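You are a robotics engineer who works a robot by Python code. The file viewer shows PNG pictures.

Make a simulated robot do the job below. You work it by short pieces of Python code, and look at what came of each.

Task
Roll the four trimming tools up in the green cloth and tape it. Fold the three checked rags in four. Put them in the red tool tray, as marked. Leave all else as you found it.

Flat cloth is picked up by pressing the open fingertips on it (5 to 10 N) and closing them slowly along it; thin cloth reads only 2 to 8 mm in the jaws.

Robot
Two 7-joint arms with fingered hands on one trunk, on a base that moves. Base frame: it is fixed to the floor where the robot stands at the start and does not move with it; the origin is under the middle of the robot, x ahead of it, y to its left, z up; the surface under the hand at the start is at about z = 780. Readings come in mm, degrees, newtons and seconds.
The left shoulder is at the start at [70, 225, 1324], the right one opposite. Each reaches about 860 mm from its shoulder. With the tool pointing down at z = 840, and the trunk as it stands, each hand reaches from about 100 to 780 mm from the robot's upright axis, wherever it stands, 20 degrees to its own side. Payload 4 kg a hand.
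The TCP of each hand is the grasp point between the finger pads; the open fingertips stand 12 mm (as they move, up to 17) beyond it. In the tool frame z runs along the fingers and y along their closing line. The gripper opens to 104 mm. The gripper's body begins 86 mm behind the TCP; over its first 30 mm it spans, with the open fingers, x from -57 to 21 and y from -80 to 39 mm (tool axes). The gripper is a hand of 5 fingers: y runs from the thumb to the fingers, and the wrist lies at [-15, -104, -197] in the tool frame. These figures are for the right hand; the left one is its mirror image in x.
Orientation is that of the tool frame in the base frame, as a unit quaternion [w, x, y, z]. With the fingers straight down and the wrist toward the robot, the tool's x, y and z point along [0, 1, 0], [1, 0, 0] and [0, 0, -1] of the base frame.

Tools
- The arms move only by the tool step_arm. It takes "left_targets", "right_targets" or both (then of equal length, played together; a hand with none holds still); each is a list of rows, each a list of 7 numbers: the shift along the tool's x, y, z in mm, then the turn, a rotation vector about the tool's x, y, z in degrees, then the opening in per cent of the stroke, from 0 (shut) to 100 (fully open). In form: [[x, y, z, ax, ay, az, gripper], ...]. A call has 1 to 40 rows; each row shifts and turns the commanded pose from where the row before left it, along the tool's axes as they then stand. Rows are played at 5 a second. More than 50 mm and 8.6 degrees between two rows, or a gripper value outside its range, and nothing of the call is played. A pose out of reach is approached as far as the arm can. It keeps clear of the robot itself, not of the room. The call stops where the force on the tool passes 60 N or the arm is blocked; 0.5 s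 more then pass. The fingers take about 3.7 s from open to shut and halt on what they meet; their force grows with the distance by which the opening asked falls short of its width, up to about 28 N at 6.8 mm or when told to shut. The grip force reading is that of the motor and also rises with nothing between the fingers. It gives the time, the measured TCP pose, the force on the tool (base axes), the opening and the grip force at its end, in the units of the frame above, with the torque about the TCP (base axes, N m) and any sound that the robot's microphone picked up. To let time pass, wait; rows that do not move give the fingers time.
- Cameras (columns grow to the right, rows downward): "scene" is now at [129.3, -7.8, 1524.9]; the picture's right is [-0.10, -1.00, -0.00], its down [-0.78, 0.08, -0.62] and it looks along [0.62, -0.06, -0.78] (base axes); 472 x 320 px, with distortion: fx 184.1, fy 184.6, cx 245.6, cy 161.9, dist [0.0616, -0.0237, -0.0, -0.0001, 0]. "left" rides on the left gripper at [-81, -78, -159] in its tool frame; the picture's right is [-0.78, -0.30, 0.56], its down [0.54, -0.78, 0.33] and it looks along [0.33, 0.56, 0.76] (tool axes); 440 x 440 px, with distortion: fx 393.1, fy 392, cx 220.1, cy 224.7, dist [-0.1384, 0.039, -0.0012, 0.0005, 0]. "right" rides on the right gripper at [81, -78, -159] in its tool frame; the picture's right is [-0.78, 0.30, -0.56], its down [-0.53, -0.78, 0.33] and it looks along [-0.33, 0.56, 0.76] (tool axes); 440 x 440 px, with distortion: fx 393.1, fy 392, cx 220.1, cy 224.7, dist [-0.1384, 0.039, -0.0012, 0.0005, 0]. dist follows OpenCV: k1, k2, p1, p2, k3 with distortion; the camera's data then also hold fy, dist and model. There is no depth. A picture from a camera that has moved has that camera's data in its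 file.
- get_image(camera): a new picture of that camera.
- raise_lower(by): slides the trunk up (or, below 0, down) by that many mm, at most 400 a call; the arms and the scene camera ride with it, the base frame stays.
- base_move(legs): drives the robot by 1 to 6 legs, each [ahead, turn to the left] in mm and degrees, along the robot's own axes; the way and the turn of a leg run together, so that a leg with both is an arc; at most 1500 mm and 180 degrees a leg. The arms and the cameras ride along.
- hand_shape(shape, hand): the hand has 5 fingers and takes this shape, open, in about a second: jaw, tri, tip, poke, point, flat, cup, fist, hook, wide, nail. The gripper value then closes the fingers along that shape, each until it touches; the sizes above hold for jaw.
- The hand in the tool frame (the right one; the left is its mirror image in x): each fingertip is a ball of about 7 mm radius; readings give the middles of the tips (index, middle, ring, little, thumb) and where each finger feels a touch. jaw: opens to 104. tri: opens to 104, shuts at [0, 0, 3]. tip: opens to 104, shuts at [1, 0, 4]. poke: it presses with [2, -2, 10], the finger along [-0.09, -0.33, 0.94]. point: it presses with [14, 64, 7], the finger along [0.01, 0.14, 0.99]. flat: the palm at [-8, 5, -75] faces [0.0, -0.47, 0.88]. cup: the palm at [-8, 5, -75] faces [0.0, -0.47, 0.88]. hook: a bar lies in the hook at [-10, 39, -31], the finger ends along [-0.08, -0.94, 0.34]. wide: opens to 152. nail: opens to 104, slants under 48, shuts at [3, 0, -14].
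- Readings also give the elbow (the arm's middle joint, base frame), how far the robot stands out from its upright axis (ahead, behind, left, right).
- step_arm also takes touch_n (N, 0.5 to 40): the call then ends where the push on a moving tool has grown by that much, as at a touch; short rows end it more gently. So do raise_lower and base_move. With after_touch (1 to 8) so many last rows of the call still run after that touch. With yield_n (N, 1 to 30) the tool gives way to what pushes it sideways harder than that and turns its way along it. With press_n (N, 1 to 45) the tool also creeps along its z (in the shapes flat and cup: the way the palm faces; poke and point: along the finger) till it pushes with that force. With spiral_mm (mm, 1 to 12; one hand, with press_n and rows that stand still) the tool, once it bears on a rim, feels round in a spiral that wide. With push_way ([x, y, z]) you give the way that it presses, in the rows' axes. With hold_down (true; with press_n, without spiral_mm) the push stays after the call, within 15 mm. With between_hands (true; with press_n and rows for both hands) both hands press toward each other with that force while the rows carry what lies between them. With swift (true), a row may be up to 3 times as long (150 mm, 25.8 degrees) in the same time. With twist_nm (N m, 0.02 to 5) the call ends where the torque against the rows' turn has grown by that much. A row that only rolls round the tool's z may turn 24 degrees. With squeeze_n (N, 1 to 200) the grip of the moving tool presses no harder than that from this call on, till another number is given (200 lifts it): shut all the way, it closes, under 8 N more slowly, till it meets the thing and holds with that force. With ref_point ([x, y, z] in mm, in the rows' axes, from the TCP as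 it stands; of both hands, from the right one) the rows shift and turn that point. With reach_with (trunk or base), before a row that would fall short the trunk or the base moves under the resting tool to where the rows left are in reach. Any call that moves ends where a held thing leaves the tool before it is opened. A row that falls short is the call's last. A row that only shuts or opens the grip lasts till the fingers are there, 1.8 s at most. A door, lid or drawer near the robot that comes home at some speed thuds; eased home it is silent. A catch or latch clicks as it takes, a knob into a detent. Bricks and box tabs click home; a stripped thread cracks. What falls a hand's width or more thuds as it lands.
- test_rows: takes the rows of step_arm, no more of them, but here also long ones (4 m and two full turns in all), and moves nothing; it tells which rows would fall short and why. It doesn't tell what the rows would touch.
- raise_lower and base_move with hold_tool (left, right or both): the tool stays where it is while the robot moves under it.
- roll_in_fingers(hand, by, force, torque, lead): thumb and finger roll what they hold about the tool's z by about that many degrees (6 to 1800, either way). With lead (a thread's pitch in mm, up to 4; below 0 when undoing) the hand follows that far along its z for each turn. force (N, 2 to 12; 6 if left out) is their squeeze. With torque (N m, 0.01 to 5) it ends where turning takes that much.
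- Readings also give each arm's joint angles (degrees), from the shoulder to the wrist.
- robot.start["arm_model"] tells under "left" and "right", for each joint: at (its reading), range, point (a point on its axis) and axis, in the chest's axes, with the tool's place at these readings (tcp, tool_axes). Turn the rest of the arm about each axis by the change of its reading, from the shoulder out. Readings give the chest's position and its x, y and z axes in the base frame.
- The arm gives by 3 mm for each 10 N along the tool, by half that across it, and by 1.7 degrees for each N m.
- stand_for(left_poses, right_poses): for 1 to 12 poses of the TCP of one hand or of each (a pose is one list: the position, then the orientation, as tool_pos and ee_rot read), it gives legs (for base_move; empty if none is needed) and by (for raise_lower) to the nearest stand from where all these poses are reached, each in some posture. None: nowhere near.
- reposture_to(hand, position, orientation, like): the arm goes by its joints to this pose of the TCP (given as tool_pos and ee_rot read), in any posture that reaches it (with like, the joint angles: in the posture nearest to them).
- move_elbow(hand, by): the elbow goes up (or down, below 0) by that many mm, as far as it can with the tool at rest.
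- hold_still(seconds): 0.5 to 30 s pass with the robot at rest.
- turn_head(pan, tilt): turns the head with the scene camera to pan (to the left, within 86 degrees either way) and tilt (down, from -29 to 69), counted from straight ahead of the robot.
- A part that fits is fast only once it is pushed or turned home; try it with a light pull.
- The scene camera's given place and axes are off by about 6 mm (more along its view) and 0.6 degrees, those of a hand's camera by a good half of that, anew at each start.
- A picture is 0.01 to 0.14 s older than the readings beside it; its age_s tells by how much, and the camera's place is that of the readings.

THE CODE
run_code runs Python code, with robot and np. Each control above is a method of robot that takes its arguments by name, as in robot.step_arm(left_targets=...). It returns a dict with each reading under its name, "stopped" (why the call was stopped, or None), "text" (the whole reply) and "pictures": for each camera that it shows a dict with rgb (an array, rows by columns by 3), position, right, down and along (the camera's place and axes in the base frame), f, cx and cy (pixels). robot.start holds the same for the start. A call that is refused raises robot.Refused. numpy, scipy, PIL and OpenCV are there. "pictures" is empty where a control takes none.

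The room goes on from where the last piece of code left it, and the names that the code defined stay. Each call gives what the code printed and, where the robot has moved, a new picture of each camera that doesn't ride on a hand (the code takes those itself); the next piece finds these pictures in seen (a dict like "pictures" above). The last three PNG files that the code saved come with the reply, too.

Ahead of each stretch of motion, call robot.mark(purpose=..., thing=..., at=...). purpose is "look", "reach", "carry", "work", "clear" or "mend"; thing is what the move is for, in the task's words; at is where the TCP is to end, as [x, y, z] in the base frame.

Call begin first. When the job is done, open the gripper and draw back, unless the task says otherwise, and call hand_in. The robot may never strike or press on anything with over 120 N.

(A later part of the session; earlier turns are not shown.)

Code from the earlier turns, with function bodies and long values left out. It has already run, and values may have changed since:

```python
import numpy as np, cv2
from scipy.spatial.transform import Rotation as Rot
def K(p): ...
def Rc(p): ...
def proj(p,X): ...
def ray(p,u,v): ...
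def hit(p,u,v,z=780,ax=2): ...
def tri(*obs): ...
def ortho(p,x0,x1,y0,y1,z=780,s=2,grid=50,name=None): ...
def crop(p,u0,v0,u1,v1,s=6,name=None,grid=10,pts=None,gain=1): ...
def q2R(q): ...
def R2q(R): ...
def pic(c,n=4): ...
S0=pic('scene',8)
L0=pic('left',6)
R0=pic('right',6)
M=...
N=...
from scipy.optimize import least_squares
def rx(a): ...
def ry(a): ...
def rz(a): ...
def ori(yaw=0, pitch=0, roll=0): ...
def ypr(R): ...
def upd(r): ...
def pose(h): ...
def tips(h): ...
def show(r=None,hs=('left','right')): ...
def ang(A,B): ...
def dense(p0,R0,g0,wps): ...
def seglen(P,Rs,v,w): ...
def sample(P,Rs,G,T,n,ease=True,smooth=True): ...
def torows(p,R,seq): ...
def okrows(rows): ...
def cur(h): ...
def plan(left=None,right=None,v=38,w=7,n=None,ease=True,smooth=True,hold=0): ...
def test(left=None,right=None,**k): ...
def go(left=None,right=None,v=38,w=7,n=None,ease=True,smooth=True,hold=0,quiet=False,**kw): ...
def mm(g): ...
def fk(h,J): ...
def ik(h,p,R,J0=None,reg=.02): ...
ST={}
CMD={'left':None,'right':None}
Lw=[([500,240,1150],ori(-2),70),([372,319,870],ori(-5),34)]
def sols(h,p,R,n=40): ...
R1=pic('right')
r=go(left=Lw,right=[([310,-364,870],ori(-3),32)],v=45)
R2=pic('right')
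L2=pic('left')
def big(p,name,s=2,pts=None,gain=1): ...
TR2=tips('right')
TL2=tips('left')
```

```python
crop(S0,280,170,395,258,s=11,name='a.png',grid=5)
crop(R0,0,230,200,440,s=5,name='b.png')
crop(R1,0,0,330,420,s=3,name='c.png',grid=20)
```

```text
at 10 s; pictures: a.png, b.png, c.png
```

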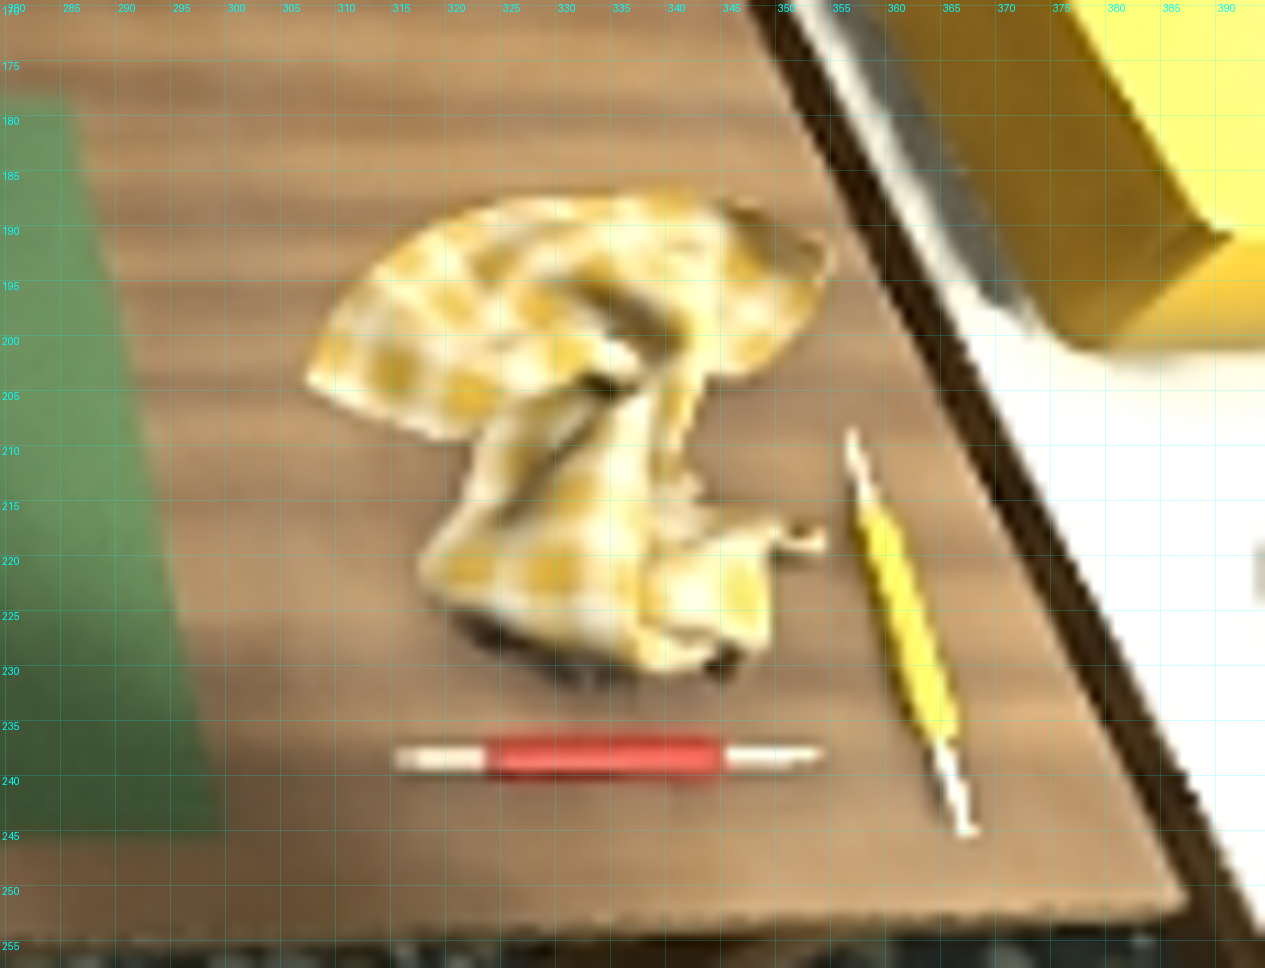

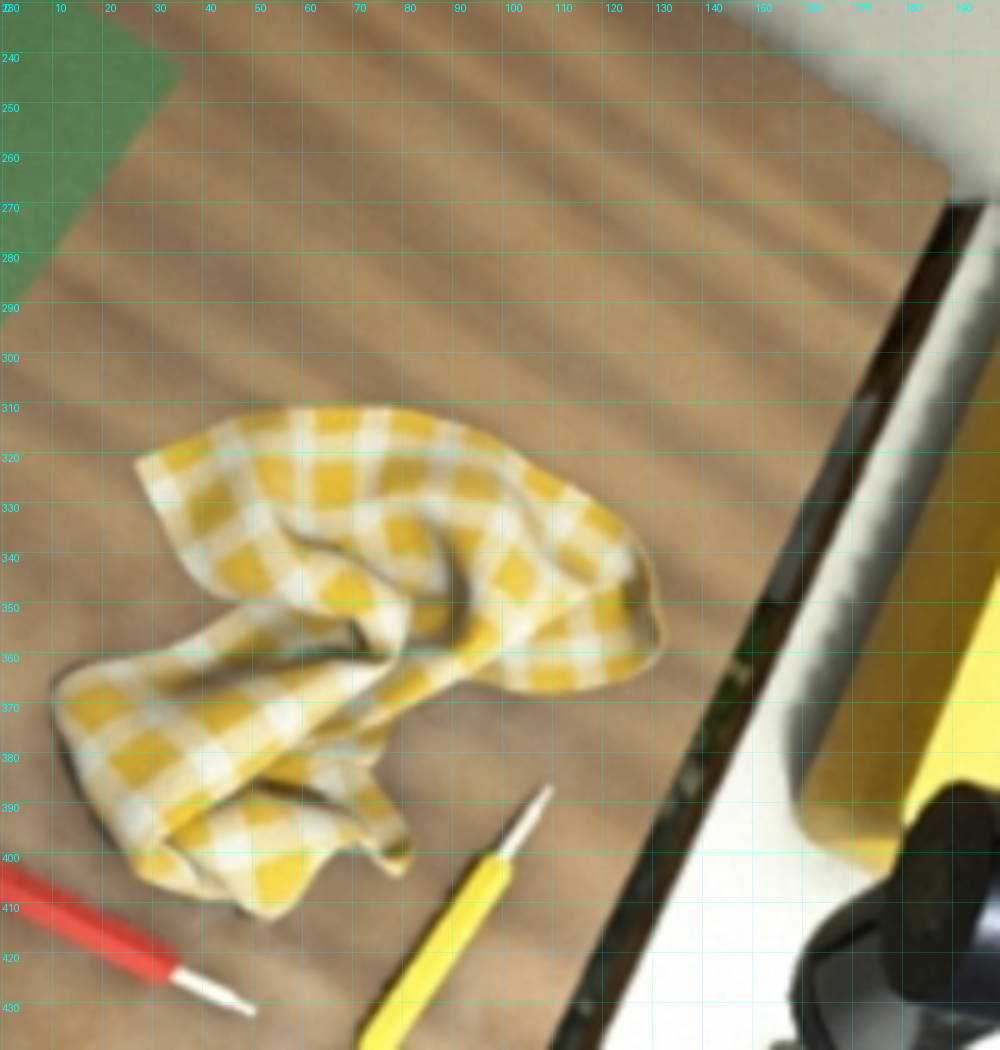

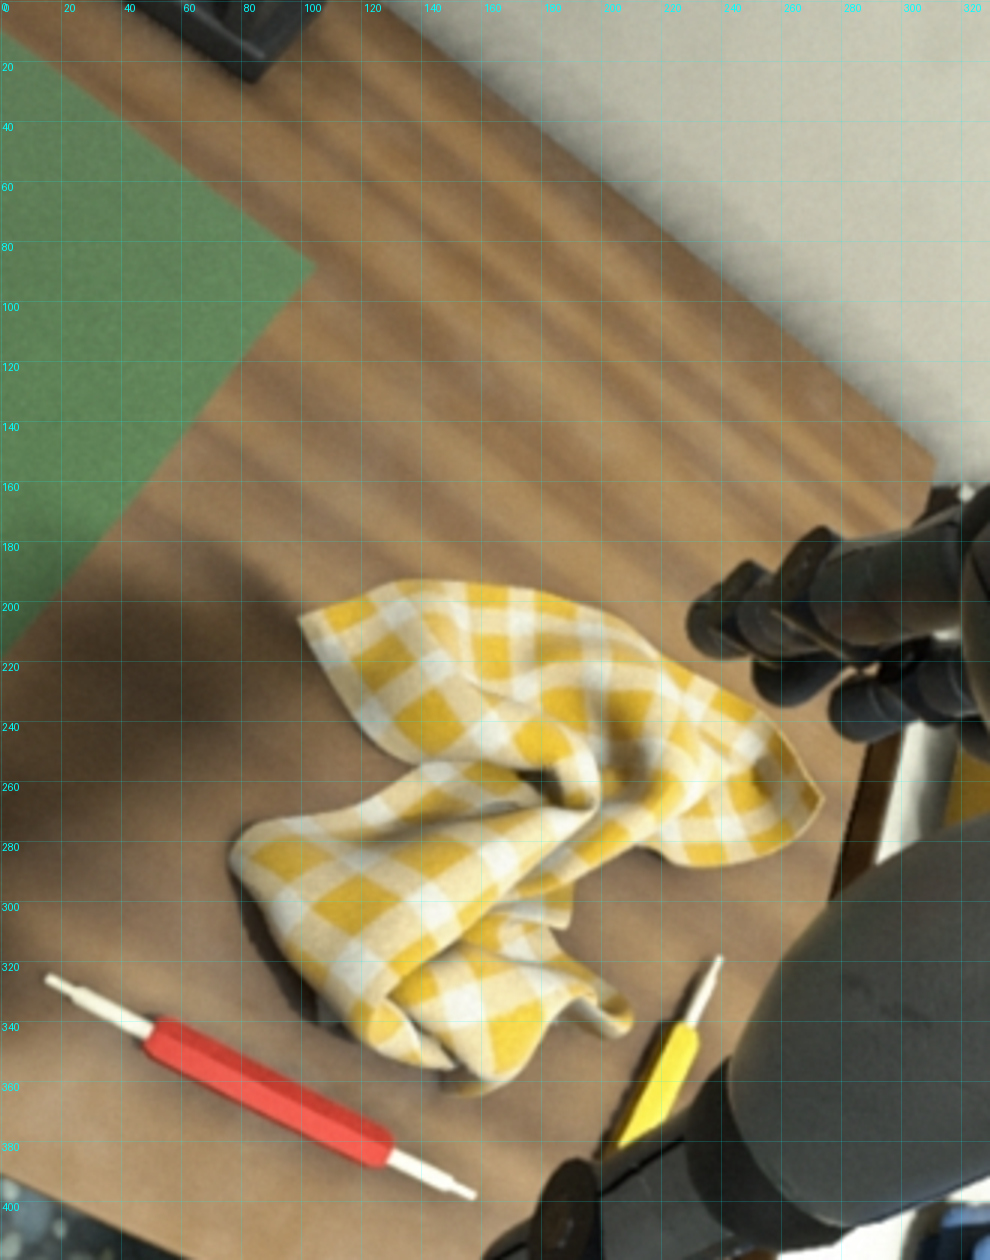

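```python
VW={'S0':(S0,'scene'),'L0':(L0,'left'),'L2':(L2,'left'),'R0':(R0,'right'),'R1':(R1,'right'),'R2':(R2,'right')}
OB={}
for k,(a,b) in M.items():
    if k not in('divL','divR','blueBL','blueBackR'): OB[k]={'S0':a,'L0':b}
for k,(a,b) in N.items(): OB[k]={'S0':a,'R0':b}
h=lambda u,v:(u/2-.5,v/2-.5)
OB['trayFL']['L2']=h(181,111);OB['lblTL']['L2']=h(424,125);OB['lblBL']['L2']=h(461,187);OB['trayFLin']['L2']=h(241,152);OB['lblBR']['L2']=h(686,6)
OB['blueR']={'S0':(169.2,223.8),'L2':h(631,411)};OB['whiteR']={'S0':(172.6,240.6),'L2':h(798,517)}
OB['blueHR']={'S0':(160.2,224.2),'L2':h(557,460)};OB['whiteHR']={'S0':(163.4,240.6),'L2':h(706,567)}
OB['green']={'S0':(286.3,178.2),'R0':(36.3,243.8),'R1':(104.6,88.3),'R2':h(316,7)}
OB['redL']={'S0':(315.5,238.4),'R1':(15,325.6),'R2':h(120,528)}
OB['redR']={'S0':(354.3,238.1),'R0':(50.7,432.2),'R1':(158.2,398.5)}
OB['yelF']={'S0':(356.8,208.2),'R0':(109.8,386.8),'R1':(239.8,318.2)}
OB['yelN']={'S0':(367.5,245.6),'R2':h(540,850)}
OB['ragA']={'S0':(307,204),'R0':(26.3,322),'R1':(98.5,206),'R2':h(315,257)}
OB['ragB']={'R0':(132.3,358),'R1':(274.5,266)}
OB['tblBR']={'R0':(189.8,264.3),'R1':(311.3,152),'R2':h(742,208)}
OB['tape1']={'S0':(268.3,153.3),'R0':(39.2,168)};OB['tape3']={'S0':(278.2,145),'R0':(66,167.5)}
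FT=[('R2',TR2[0],(221,259.5)),('R2',TR2[1],(245.7,274.2)),('R2',TR2[2],(273.6,286)),('R2',TR2[4],(200.3,349.5)),
    ('L2',TL2[0],(226.3,247.3)),('L2',TL2[1],(202.5,262)),('L2',TL2[2],(175.3,272.3)),('L2',TL2[4],(247,338))]
def corr(p,d):
    q=dict(p);R=Rc(p); q['position']=p['position']+R.T@d[:3]
    Rn=(R.T@Rot.from_rotvec(np.radians(d[3:])).as_matrix()).T; q['right'],q['down'],q['along']=Rn; return q
keys=list(OB);X0=np.array([tri(*[(VW[v][0],)+tuple(uv) for v,uv in OB[k].items()])[0] for k in keys])
def res(x):
    D={'scene':x[:6],'left':x[6:12],'right':x[12:18]};X=x[18:].reshape(-1,3);V={k:corr(p,D[c]) for k,(p,c) in VW.items()};r=[]
    for k,Xi in zip(keys,X):
        for v,uv in OB[k].items(): r+=list((proj(V[v],Xi)-uv)/(.35 if v=='S0' else .8))
    for v,Xi,uv in FT: r+=list((proj(V[v],Xi)-uv)/1.2)
    r+=list(x[:6]/[4,4,6,.4,.4,.4])+list(x[6:18]/([2.5]*3+[.25]*3+[2.5]*3+[.25]*3))
    z=lambda k:X[keys.index(k),2]
    zs=[z(k) for k in('blueR','whiteR','blueHR','whiteHR','redL','redR','yelF','yelN')]; r+=[(a-np.mean(zs))/.7 for a in zs]
    r+=[(z('green')-np.mean(zs)+5.5)/1,(z('tblBR')-np.mean(zs)+6.5)/1]
    return np.array(r)
s=least_squares(res,np.r_[np.zeros(18),X0.ravel()],loss='soft_l1')
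CAL={'scene':s.x[:6],'left':s.x[6:12],'right':s.x[12:18]}
print({k:v.round(2).tolist() for k,v in CAL.items()},np.sqrt(np.mean(s.fun**2)))
for k,X in zip(keys,s.x[18:].reshape(-1,3)): print(k,X)
```

```text
{'scene': [-0.78, -0.42, 2.34, -0.08, 0.24, 0.02], 'left': [-0.88, 1.65, -3.34, -0.26, -0.09, -0.2], 'right': [-1.52, -1.98, 0.37, 0.16, -0.14, 0.03]} 0.43605611372218406
blueBR [ 680.4  -24.4 1166.5]
trayFL [772.  378.6 833.4]
trayFR [753.1  14.8 832.5]
lblTL [649.5 268.1 784.4]
lblTR [643.4 137.8 781.9]
lblBR [583.1 142.  783.9]
lblBL [588.7 271.4 785.8]
trayFLin [767.6 374.4 787.6]
pinkBL [ 676.7 -109.8 1166.2]
pinkBR [ 672.5 -344.4 1177.5]
pinkTR [ 683.4 -356.8 1330.1]
brTR [ 762.1 -440.  1362.3]
brTL [ 770.  -404.9 1361.1]
brF [ 671.2 -421.5 1328.6]
blueR [430.4 267.1 789.5]
whiteR [365.  244.  789.5]
blueHR [432.4 299.3 789.6]
whiteHR [368.2 275.7 789.6]
green [ 599.5 -250.7  784.3]
redL [ 319.2 -294.4  789.6]
redR [ 309.1 -439.2  789.5]
yelF [ 421.3 -504.6  789.6]
yelN [ 279.1 -475.5  789.6]
ragA [ 461.  -310.3  782.6]
ragB [ 482.7 -510.5  824.7]
tblBR [ 744.8 -565.4  783.2]
tape1 [ 708.8 -177.3  849. ]
tape3 [ 713.8 -220.2  897.3]
at 10 s; pictures: none, as the robot has not moved
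```

```python
def pic(c,n=4):
    ps=[robot.get_image(camera=c)['pictures'][c] for i in range(n)]
    p=dict(ps[-1]); p['rgb']=np.mean([q['rgb'] for q in ps],0).round().astype(np.uint8); return corr(p,CAL[c])
S0c,R0c,R1c,R2c,L0c,L2c=[corr(*[(VW[k][0],CAL[VW[k][1]])][0]) for k in('S0','R0','R1','R2','L0','L2')]
for n,uv in {'blueL':(130.6,226),'whiteL':(132.6,241.4),'blueHL':(139,225.5),'whiteHL':(141.6,241.3)}.items(): print(n,hit(S0c,*uv,z=789.5))
ortho(L2c,340,470,230,430,z=789.5,s=5,name='a.png',grid=10)
ortho(S0c,260,660,-300,60,z=784,s=2.5,name='b.png',grid=20)
ortho(R1c,270,440,-530,-280,z=789.5,s=4,name='c.png',grid=10)
```

```text
blueL [438.4 411.8 789.5]
whiteL [378.7 387.8 789.5]
blueHL [436.8 380.4 789.5]
whiteHL [375.3 355.3 789.5]
at 10 s; pictures: a.png, b.png, c.png
```

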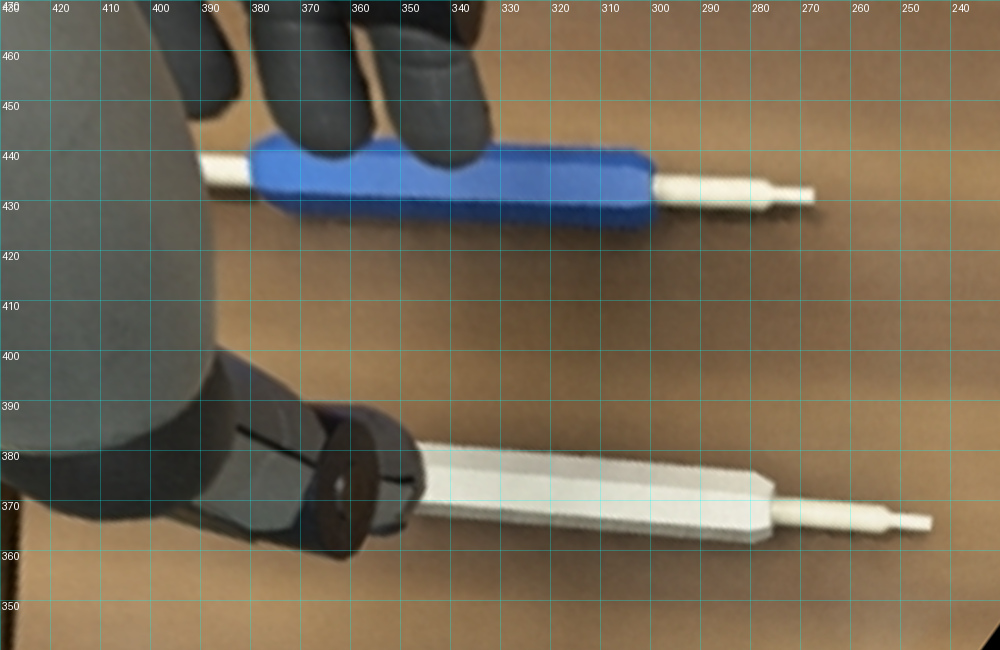

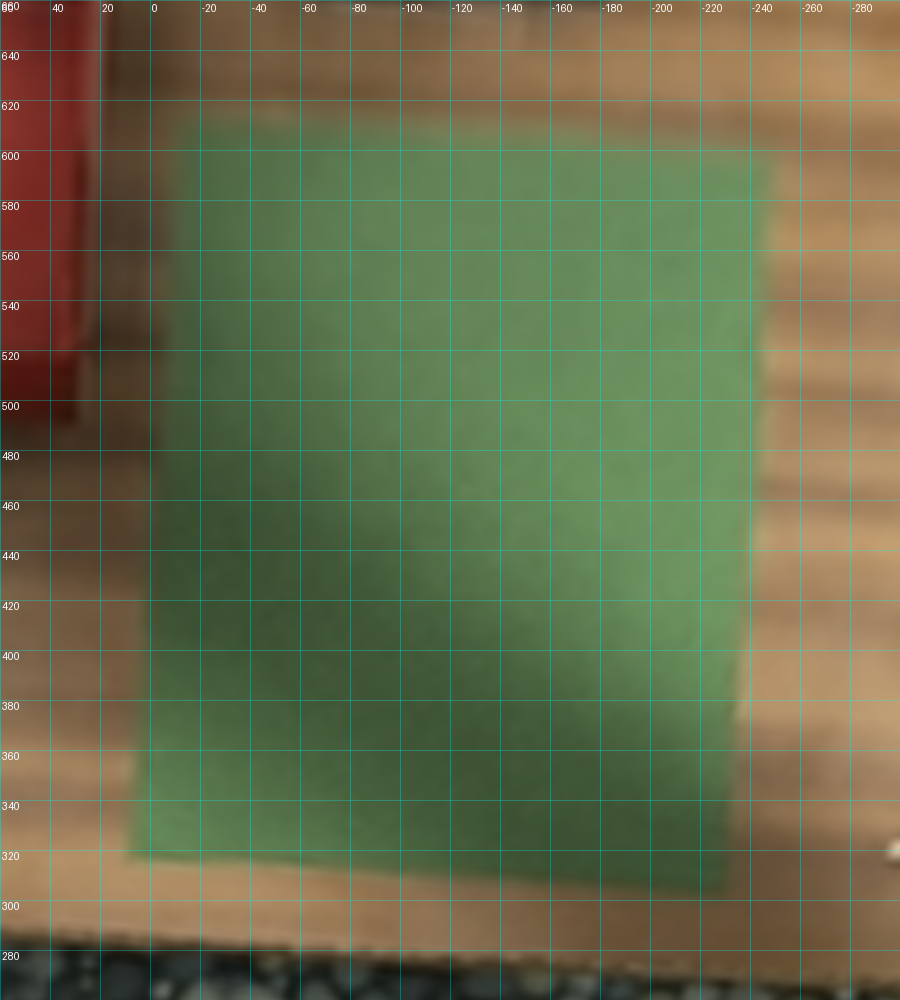

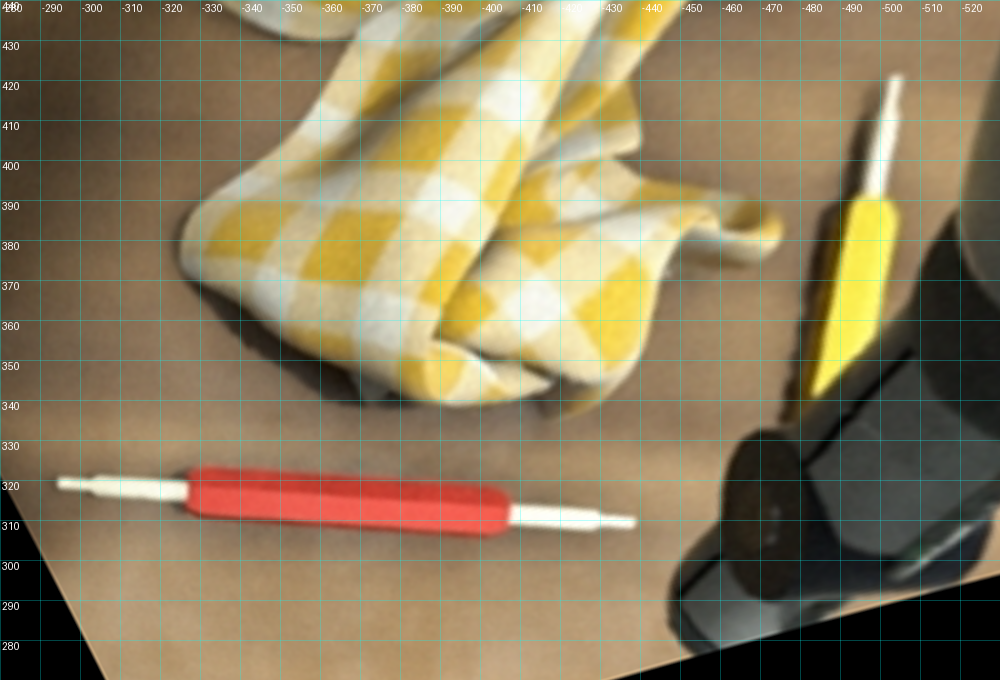

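```python
robot.mark(purpose='reach',thing='white and red trimming tools',at=[371.3,311,795])
r=go(left=[([371.3,311,803],ori(-5.4),26)],right=[([313,-361.8,803],ori(-4),25)],v=22)
r=go(left=[([371.3,311,790],None,26)],right=[([313,-361.8,790],None,25)],n=7,ease=False,touch_n=5)
print(r['text'])
big(pic('left'),'a.png');big(pic('right'),'b.png')
```

```text
t 11.9 stopped None
  left [372.3 310.6 802.8] ypr [-5.4  0.   0. ] F [0.5, 0.6, 1.2] gap 28.3 grip 0.0 J [45, 68, -106, 111, -12, -40, 100] elb [164.0, 525.0, 1223.0]
  right [ 313.  -361.9  803.7] ypr [-3.8 -0.1 -0.1] F [-0.9, 0.8, -0.1] gap 25.6 grip 0.1 J [-39, 39, 1, 114, 14, -38, 30] elb [-75.0, -434.0, 1113.0]
t 14.0 stopped stopped in row 7 (left hand): the force on the tool changed by as much as was asked; the commanded pose now lies on the row's line, as far along as the tool got
  left [372.4 310.8 792. ] ypr [-5.4  0.   0. ] F [0.7, 1.2, 2.0] gap 28.9 grip 0.0 J [44, 67, -106, 109, -13, -39, 102] elb [167.0, 522.0, 1215.0]
  right [ 313.  -361.5  792.9] ypr [-3.8 -0.1 -0.1] F [-1.0, -0.1, 0.0] gap 26.0 grip 0.0 J [-38, 38, 0, 112, 13, -37, 30] elb [-73.0, -430.0, 1108.0]
   * left_touch: [-, -, -, -, [-4.2, -25.1, 12.6]]
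time: 14.0
left_tool_pos: [372.4, 310.8, 792.0]
left_ee_rot: [0.0, 0.74, 0.673, 0.0]
left_force: [0.7, 1.2, 2.0]
left_wrist_torque: [-0.18, 0.31, -0.2]
left_finger_gap: 28.9
left_grip_force: 0.0
left_shape: jaw
left_fingertips: [[-5.8, 21.3, 4.5], [12.5, 20.8, 4.4], [26.9, 22.3, 0.4], [42.3, 23.0, -12.3], [-0.3, -22.0, 3.1]]
left_touch: [-, -, -, -, [-4.2, -25.1, 12.6]]
left_joint angles: [43.8, 67.2, -105.9, 108.8, -12.9, -39.1, 101.5]
left_elbow: [167.0, 522.0, 1215.0]
right_tool_pos: [313.0, -361.5, 792.9]
right_ee_rot: [0.001, 0.73, 0.683, 0.0]
right_force: [-1.0, -0.1, 0.0]
right_wrist_torque: [0.07, 0.05, -0.16]
right_finger_gap: 26.0
right_grip_force: 0.0
right_shape: jaw
right_fingertips: [[5.7, 19.7, 4.9], [-11.3, 19.9, 4.1], [-28.0, 21.1, 0.1], [-43.8, 22.0, -11.9], [-0.4, -21.0, 3.0]]
right_joint angles: [-37.9, 38.4, 0.3, 112.5, 13.0, -36.6, 29.7]
right_elbow: [-73.0, -430.0, 1108.0]
left joints allow a turn about the tool's z of: [310.0, -140.0]
right joints allow a turn about the tool's z of: [70.0, -30.0]
trunk travel left (down, up): [-819.0, 121.0]
robot x, y, heading: [-2.6, 0.3, 0.1]
stands out: [430.0, 270.0, 590.0, 500.0]
chest position: [-0.1, 0.1, 1324.2]
chest axes: [[1.0, 0.0, 0.0001], [0.0, 1.0, 0.0], [-0.0001, 0.0, 1.0]]
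head pan, tilt: [-5.5, 51.4]
stopped in row 7 (left hand): the force on the tool changed by as much as was asked; the commanded pose now lies on the row's line, as far along as the tool got
at 14 s; pictures: scene, a.png, b.png
```

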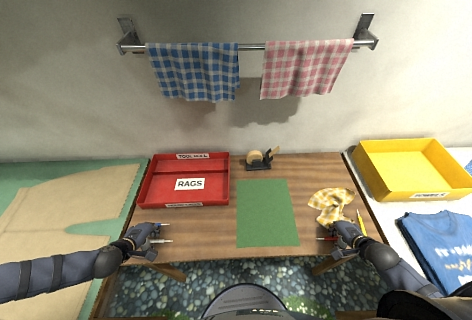

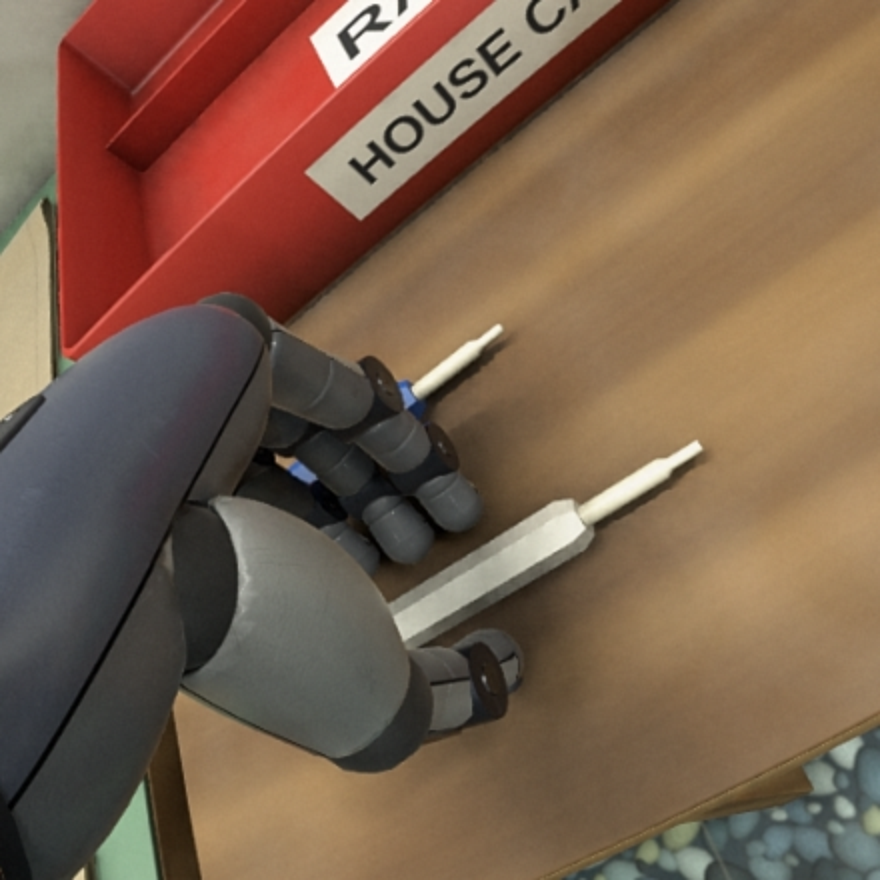

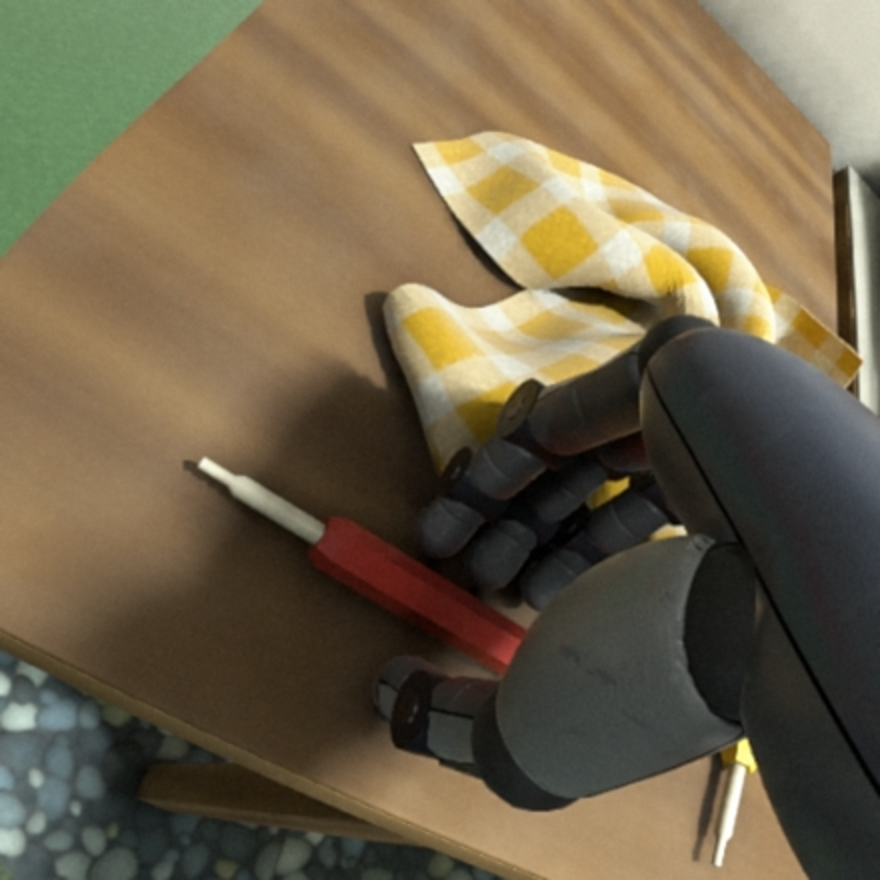

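```python
r=go(left=[([372,310.8,792.7],ori(-5.4),0)],right=[([313,-361.6,792.6],ori(-4),0)],n=1,hold=4,squeeze_n=7)
print(ST['left_fingertips'],ST['right_fingertips'])
big(pic('left'),'a.png');big(pic('right'),'b.png')
```

```text
t 15.5 stopped None
  left [371.9 310.8 792.7] ypr [-5.4 -0.2  0. ] F [-0.1, 0.8, 1.3] gap 8.4 grip 7.1 J [44, 67, -106, 109, -13, -39, 102] elb [166.0, 522.0, 1216.0]
  right [ 313.  -362.3  792.7] ypr [-4.3  0.4 -0.1] F [-2.2, -0.9, 0.6] gap 8.4 grip 7.0 J [-38, 38, 0, 112, 13, -37, 30] elb [-72.0, -430.0, 1107.0]
   * left_mean force: [0.3, 1.0, 1.91]
   * left_touch: [[-7.0, 6.8, 5.2], [10.0, 4.0, 5.9], [26.2, 0.2, 3.0], -, [-0.2, -8.4, 3.3]]
   * right_mean force: [-1.76, -0.57, 0.19]
   * right_touch: [[7.2, 7.0, 4.6], [-11.1, 4.8, 4.5], [-27.1, 2.6, 2.6], -, [0.8, -6.8, 5.1]]
[[-6.4, 12.7, 3.4], [11.2, 8.9, 4.3], [26.3, 6.2, 0.9], [43.4, 6.2, -12.3], [-1.4, -13.1, 3.4]] [[5.7, 11.9, 4.1], [-11.8, 10.0, 3.8], [-27.2, 7.5, -0.1], [-42.5, 6.9, -11.7], [1.0, -13.1, 2.4]]
at 15 s; pictures: scene, a.png, b.png
```

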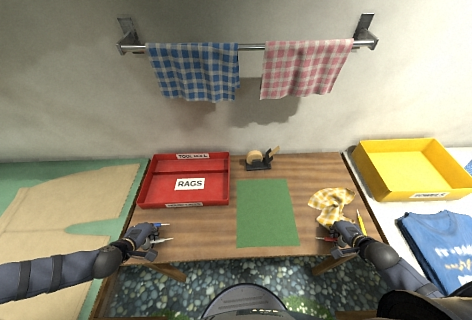

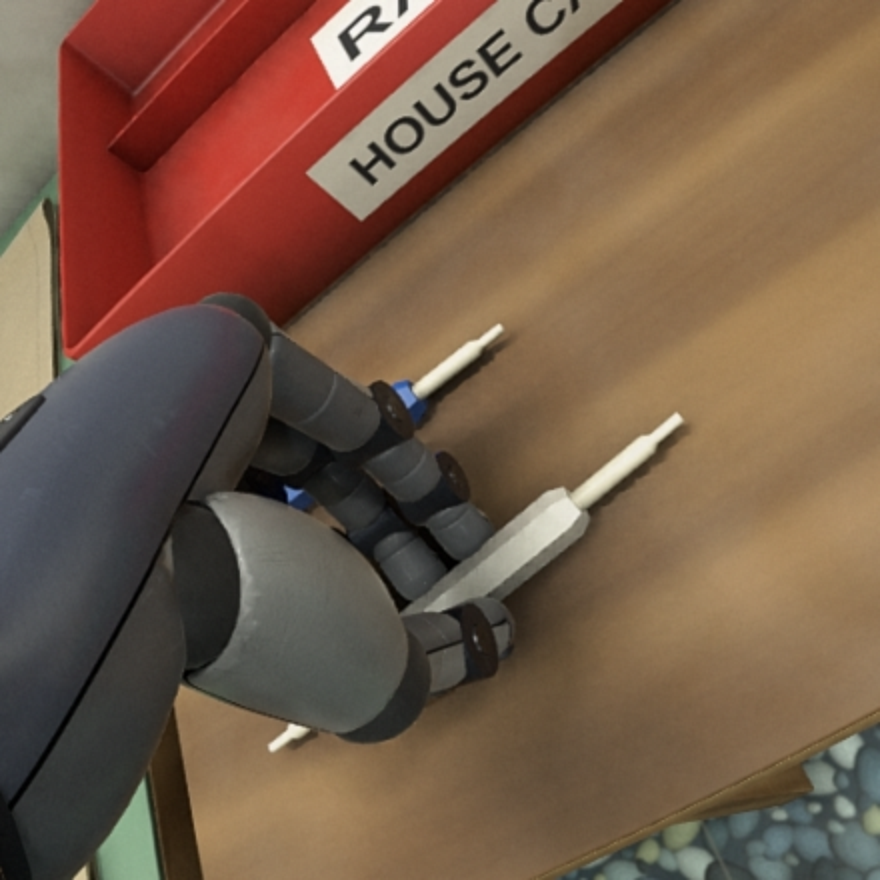

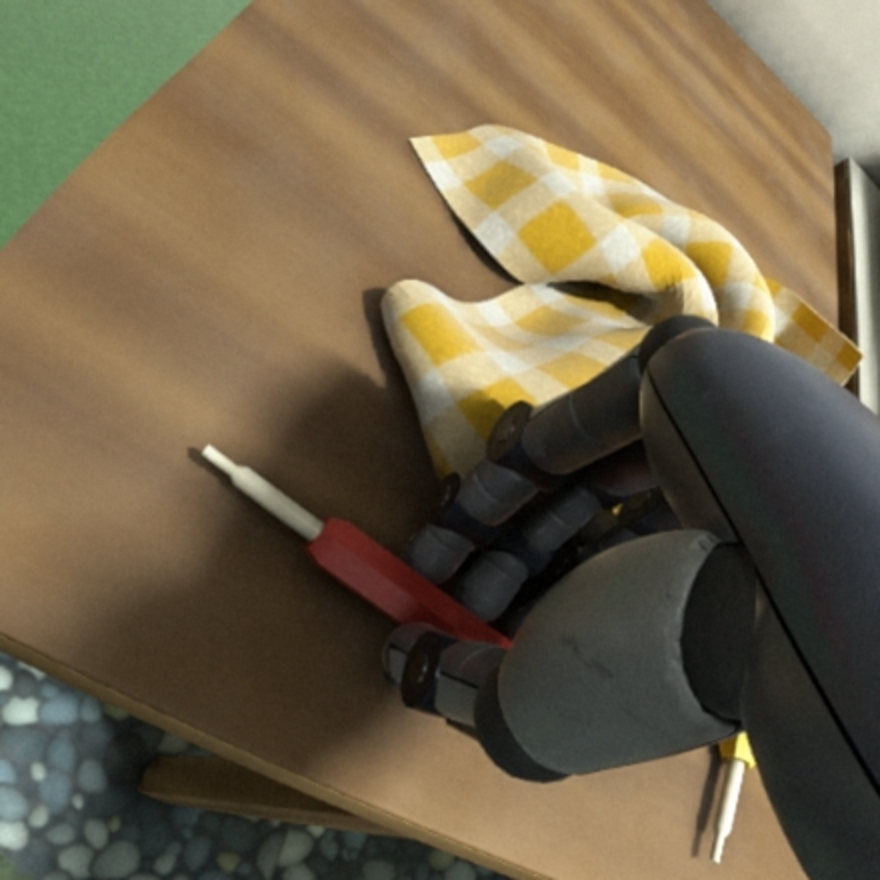

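```python
def res2(x):
    X=x[18:].reshape(-1,3); z=lambda k:X[keys.index(k),2]
    return np.r_[res(x),(z('redL')-787)/.5,(z('whiteR')-787)/.5]
s=least_squares(res2,s.x,loss='soft_l1')
CAL={'scene':s.x[:6],'left':s.x[6:12],'right':s.x[12:18]}
print({k:v.round(2).tolist() for k,v in CAL.items()},np.sqrt(np.mean(s.fun**2)))
PT=dict(zip(keys,s.x[18:].reshape(-1,3)))
for k in('blueR','blueHR','yelF','yelN','green','redL','whiteR','ragA','ragB','tape1','tape3'): print(k,PT[k])
S0c,R0c,R1c,R2c,L0c,L2c=[corr(*[(VW[k][0],CAL[VW[k][1]])][0]) for k in('S0','R0','R1','R2','L0','L2')]
Lp=pic('left');Rp=pic('right')
def intool(h,X): p,R=pose(h); return R.T@(X-p)
for hh,p,uvs in(('left',Lp,[(679,417),(578,500),(271,748)]),('right',Rp,[(205,449),(317,533)])):
    Q=np.array([intool(hh,hit(p,*h(*uv),z=787)) for uv in uvs]); print(hh,Q); d=Q[0]-Q[-1]; print(np.degrees(np.arctan(d[1]/d[0])))
ortho(Lp,320,420,230,400,z=787,s=5,name='a.png',grid=10);ortho(Rp,270,360,-430,-280,z=787,s=5,name='b.png',grid=10)
```

```text
{'scene': [-0.16, -0.1, 3.2, -0.05, 0.21, 0.03], 'left': [-0.96, 1.82, -3.13, -0.22, -0.06, -0.18], 'right': [-1.56, -1.59, 1.91, 0.2, -0.12, 0.01]} 0.4446634155875021
blueR [431.7 267.3 787.2]
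blueHR [433.8 299.8 787.3]
yelF [ 422.6 -505.9  787.3]
yelN [ 280.  -477.1  787.3]
green [ 601.1 -251.2  782.2]
redL [ 320.2 -295.3  787.1]
whiteR [365.8 244.  787.1]
ragA [ 462.  -311.   780.9]
ragB [ 483.8 -511.4  823.2]
tape1 [ 710.  -177.8  847.5]
tape3 [ 714.9 -220.7  895.8]
left [[-66.2   9.5   5.7]
 [-35.5   4.8   5.7]
 [ 76.1 -12.8   5.7]]
-8.89542614867229
right [[67.   5.7  5.5]
 [34.9  2.5  5.6]]
5.6435273063776705
at 15 s; pictures: a.png, b.png
```

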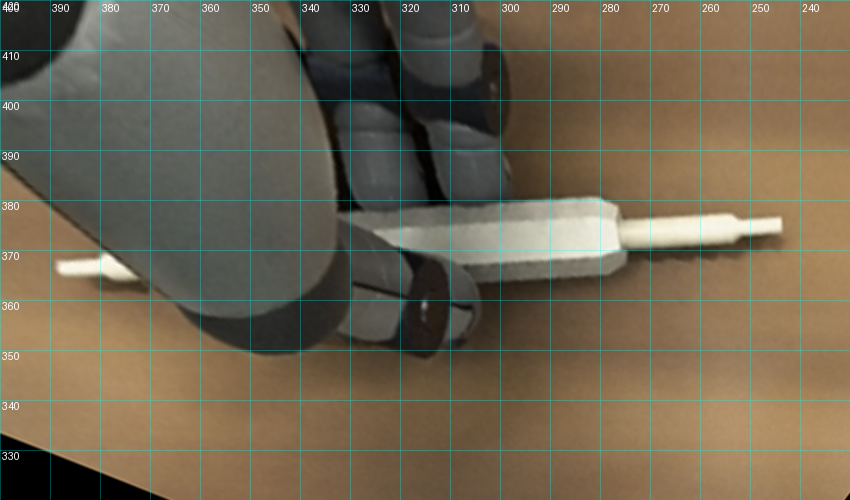

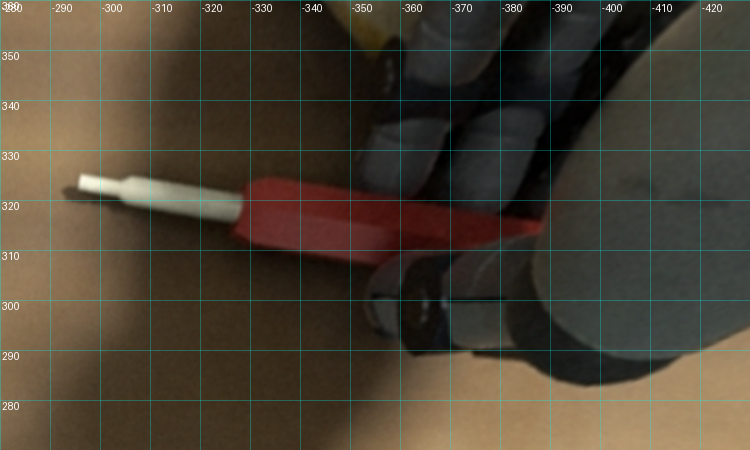

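```python
GY=-3.8; GO=np.array([310,-110.5,0.]); GA=rz(GY)
def G(a,b,z): return GO+GA@np.array([a,b,z])
def tcp_for(X,R,off): return X-R@np.array(off)
Rr=ori(GY+5.7); pr=tcp_for(G(100,0,788.5),Rr,[-5,-1.5,5.6])
Rl=ori(GY-8.9); pl=tcp_for(G(131,0,788.5),Rl,[5,-1.6,5.7])
print(pr,pl)
robot.mark(purpose='carry',thing='red trimming tool',at=pr.tolist())
r=go(right=[([312,-358,822],None,0),([345,-230,850],ori(0)),(pr+[0,-4,28],Rr),(pr+[0,0,6],Rr)],
     left=[([372,308,822],None,0),([385,260,865],ori(-8)),([400,205,885],Rl),([403,195,887],Rl)],v=32)
Rp=pic('right');ortho(Rp,300,520,-260,30,z=794,s=3.5,name='a.png',grid=20);big(pic('left'),'b.png')
```

```text
[ 411.1 -112.1  794.1] [ 441.2 -124.4  794.2]
t 18.6 stopped None
  left [402.5 195.7 887.2] ypr [-12.5  -0.2   0. ] F [0.1, 0.0, -0.7] gap 5.7 grip 6.6 J [57, 60, -104, 124, 8, -56, 84] elb [221.0, 500.0, 1219.0]
  right [ 412.  -112.   799.8] ypr [1.5 0.1 0.2] F [0.0, -0.4, -1.0] gap 8.2 grip 7.0 J [-8, 13, -30, 106, -12, -61, 35] elb [43.0, -292.0, 1002.0]
   * left_touch: [[-6.5, 5.8, 5.3], [11.5, 2.8, 5.4], [26.9, 1.2, 3.4], -, [0.0, -9.2, 5.4]]
   * right_touch: [[6.0, 6.8, 4.2], [-11.1, 6.2, 4.2], [-26.6, 2.8, 2.5], -, [1.0, -6.7, 4.3]]
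at 19 s; pictures: scene, a.png, b.png
```

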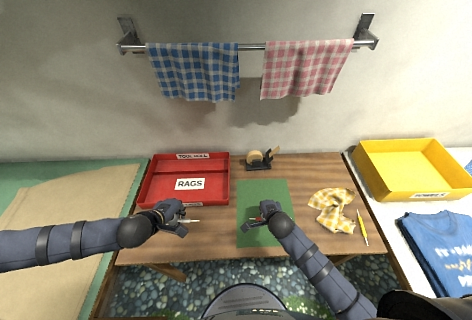

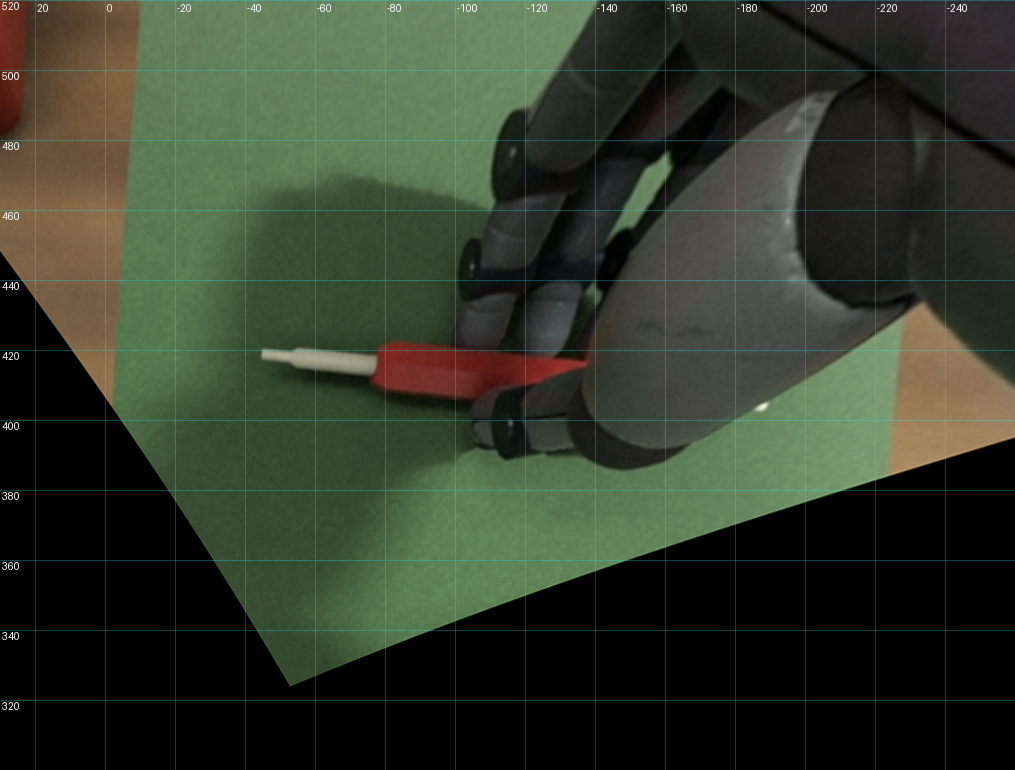

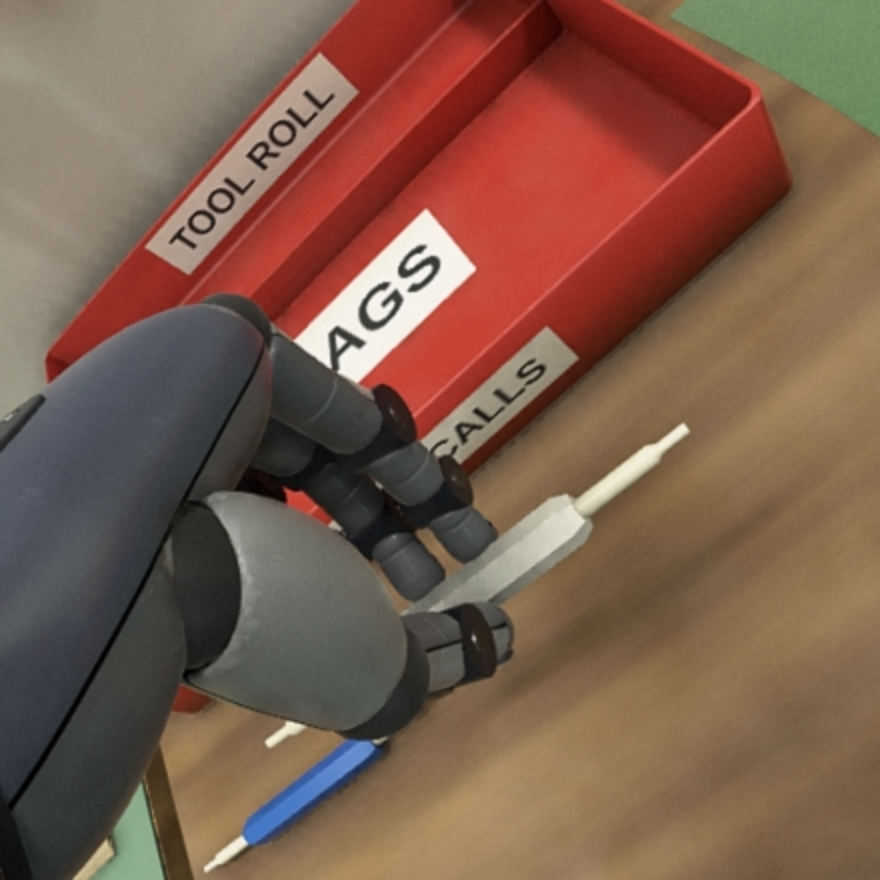

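```python
Rr=ori(GY+7.5)
r=go(right=[(pr+[-.5,0,0],Rr,0)],n=2)
r=go(right=[(pr+[-.5,0,0],Rr,20)],n=1,hold=1)
yc=(PT['yelF']+PT['yelN'])/2; Ry=ori(78.6+4); py=tcp_for(yc,Ry,[-17,-1,5.6]); print(py)
Rw=[(pr+[0,-3,35],Rr,22),([385,-300,885],ori(35),24),([py[0],py[1],850],Ry,25)]
test(right=Rw)
Rp=pic('right');ortho(Rp,300,520,-260,30,z=788.5,s=3.5,name='a.png',grid=20)
```

```text
t 19.3 stopped None
  right [ 412.5 -112.7  793.6] ypr [3.4 0.1 0.2] F [-0.3, 0.4, 0.5] gap 8.2 grip 6.7 J [-8, 14, -30, 105, -11, -60, 34] elb [45.0, -297.0, 1003.0]
   * left_touch: [[-6.2, 5.7, 5.4], [10.8, 3.0, 5.0], [27.3, 1.4, 3.4], -, [-0.6, -9.8, 5.0]]
   * right_touch: [[7.0, 6.5, 3.6], [-10.8, 4.9, 3.9], [-26.2, 2.1, 1.6], -, [2.0, -6.6, 3.9]]
t 20.6 stopped None
  right [ 412.3 -112.6  793.5] ypr [3.3 0.1 0.2] F [-0.4, 0.3, -0.2] gap 18.2 grip 0.0 J [-8, 14, -30, 105, -11, -60, 34] elb [45.0, -297.0, 1003.0]
   * left_mean force: [0.09, 0.02, -0.78]
   * left_touch: [[-6.5, 6.3, 5.4], [10.3, 3.3, 5.4], [27.1, 0.9, 3.2], -, [0.0, -8.9, 5.0]]
   * right_mean force: [-0.27, 0.26, 0.17]
[ 334.6 -488.3  792.9]
15 rows: every row is in reach
right fingertips at the last pose, as now bent (base frame): [[330.0, -471.0, 845.0], [347.0, -473.0, 845.0], [363.0, -475.0, 849.0], [379.0, -475.0, 861.0], [331.0, -507.0, 846.0]]
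at 21 s; pictures: scene, a.png
```

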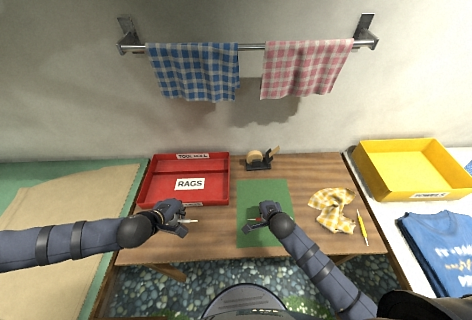

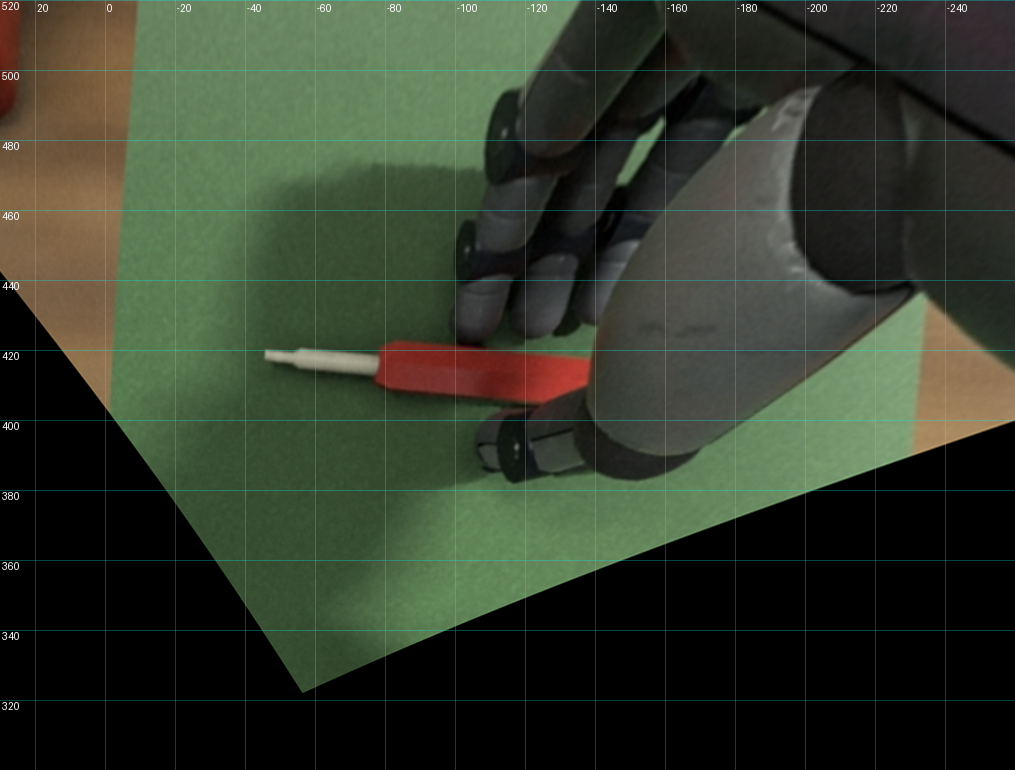

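```python
Rl=ori(GY-8.3); pl=tcp_for(G(133,0,788.5),Rl,[5,-1.6,5.7])
Lw=[([404,188,887],Rl),([425,20,868],Rl),(pl+[0,0,22],Rl)]
robot.mark(purpose='carry',thing='white trimming tool (right hand reaches for the yellow tool)',at=pl.tolist())
r=go(right=Rw,left=Lw,v=32)
Lp=pic('left');Rp=pic('right')
ortho(Lp,340,520,-260,30,z=788.5,s=3.5,name='a.png',grid=20);ortho(Rp,260,440,-560,-400,z=787,s=5,name='b.png',grid=10);big(Lp,'c.png')
```

```text
t 24.3 stopped None
  left [ 443.1 -124.6  816.6] ypr [-12.1   0.    0. ] F [-0.1, 1.6, -1.4] gap 6.1 grip 7.2 J [49, 0, -100, 79, 12, -70, 88] elb [318.0, 207.0, 1107.0]
  right [ 333.9 -488.5  849.3] ypr [82.3 -0.2  0.1] F [-1.5, -0.1, -0.4] gap 22.8 grip 0.1 J [-8, 68, -15, 75, 114, -69, -109] elb [71.0, -530.0, 1196.0]
   * left_touch: [[-6.0, 6.6, 4.9], [10.4, 3.6, 5.0], [26.9, 0.6, 2.8], -, [-0.4, -8.0, 4.1]]
at 24 s; pictures: scene, a.png, b.png, c.png
```

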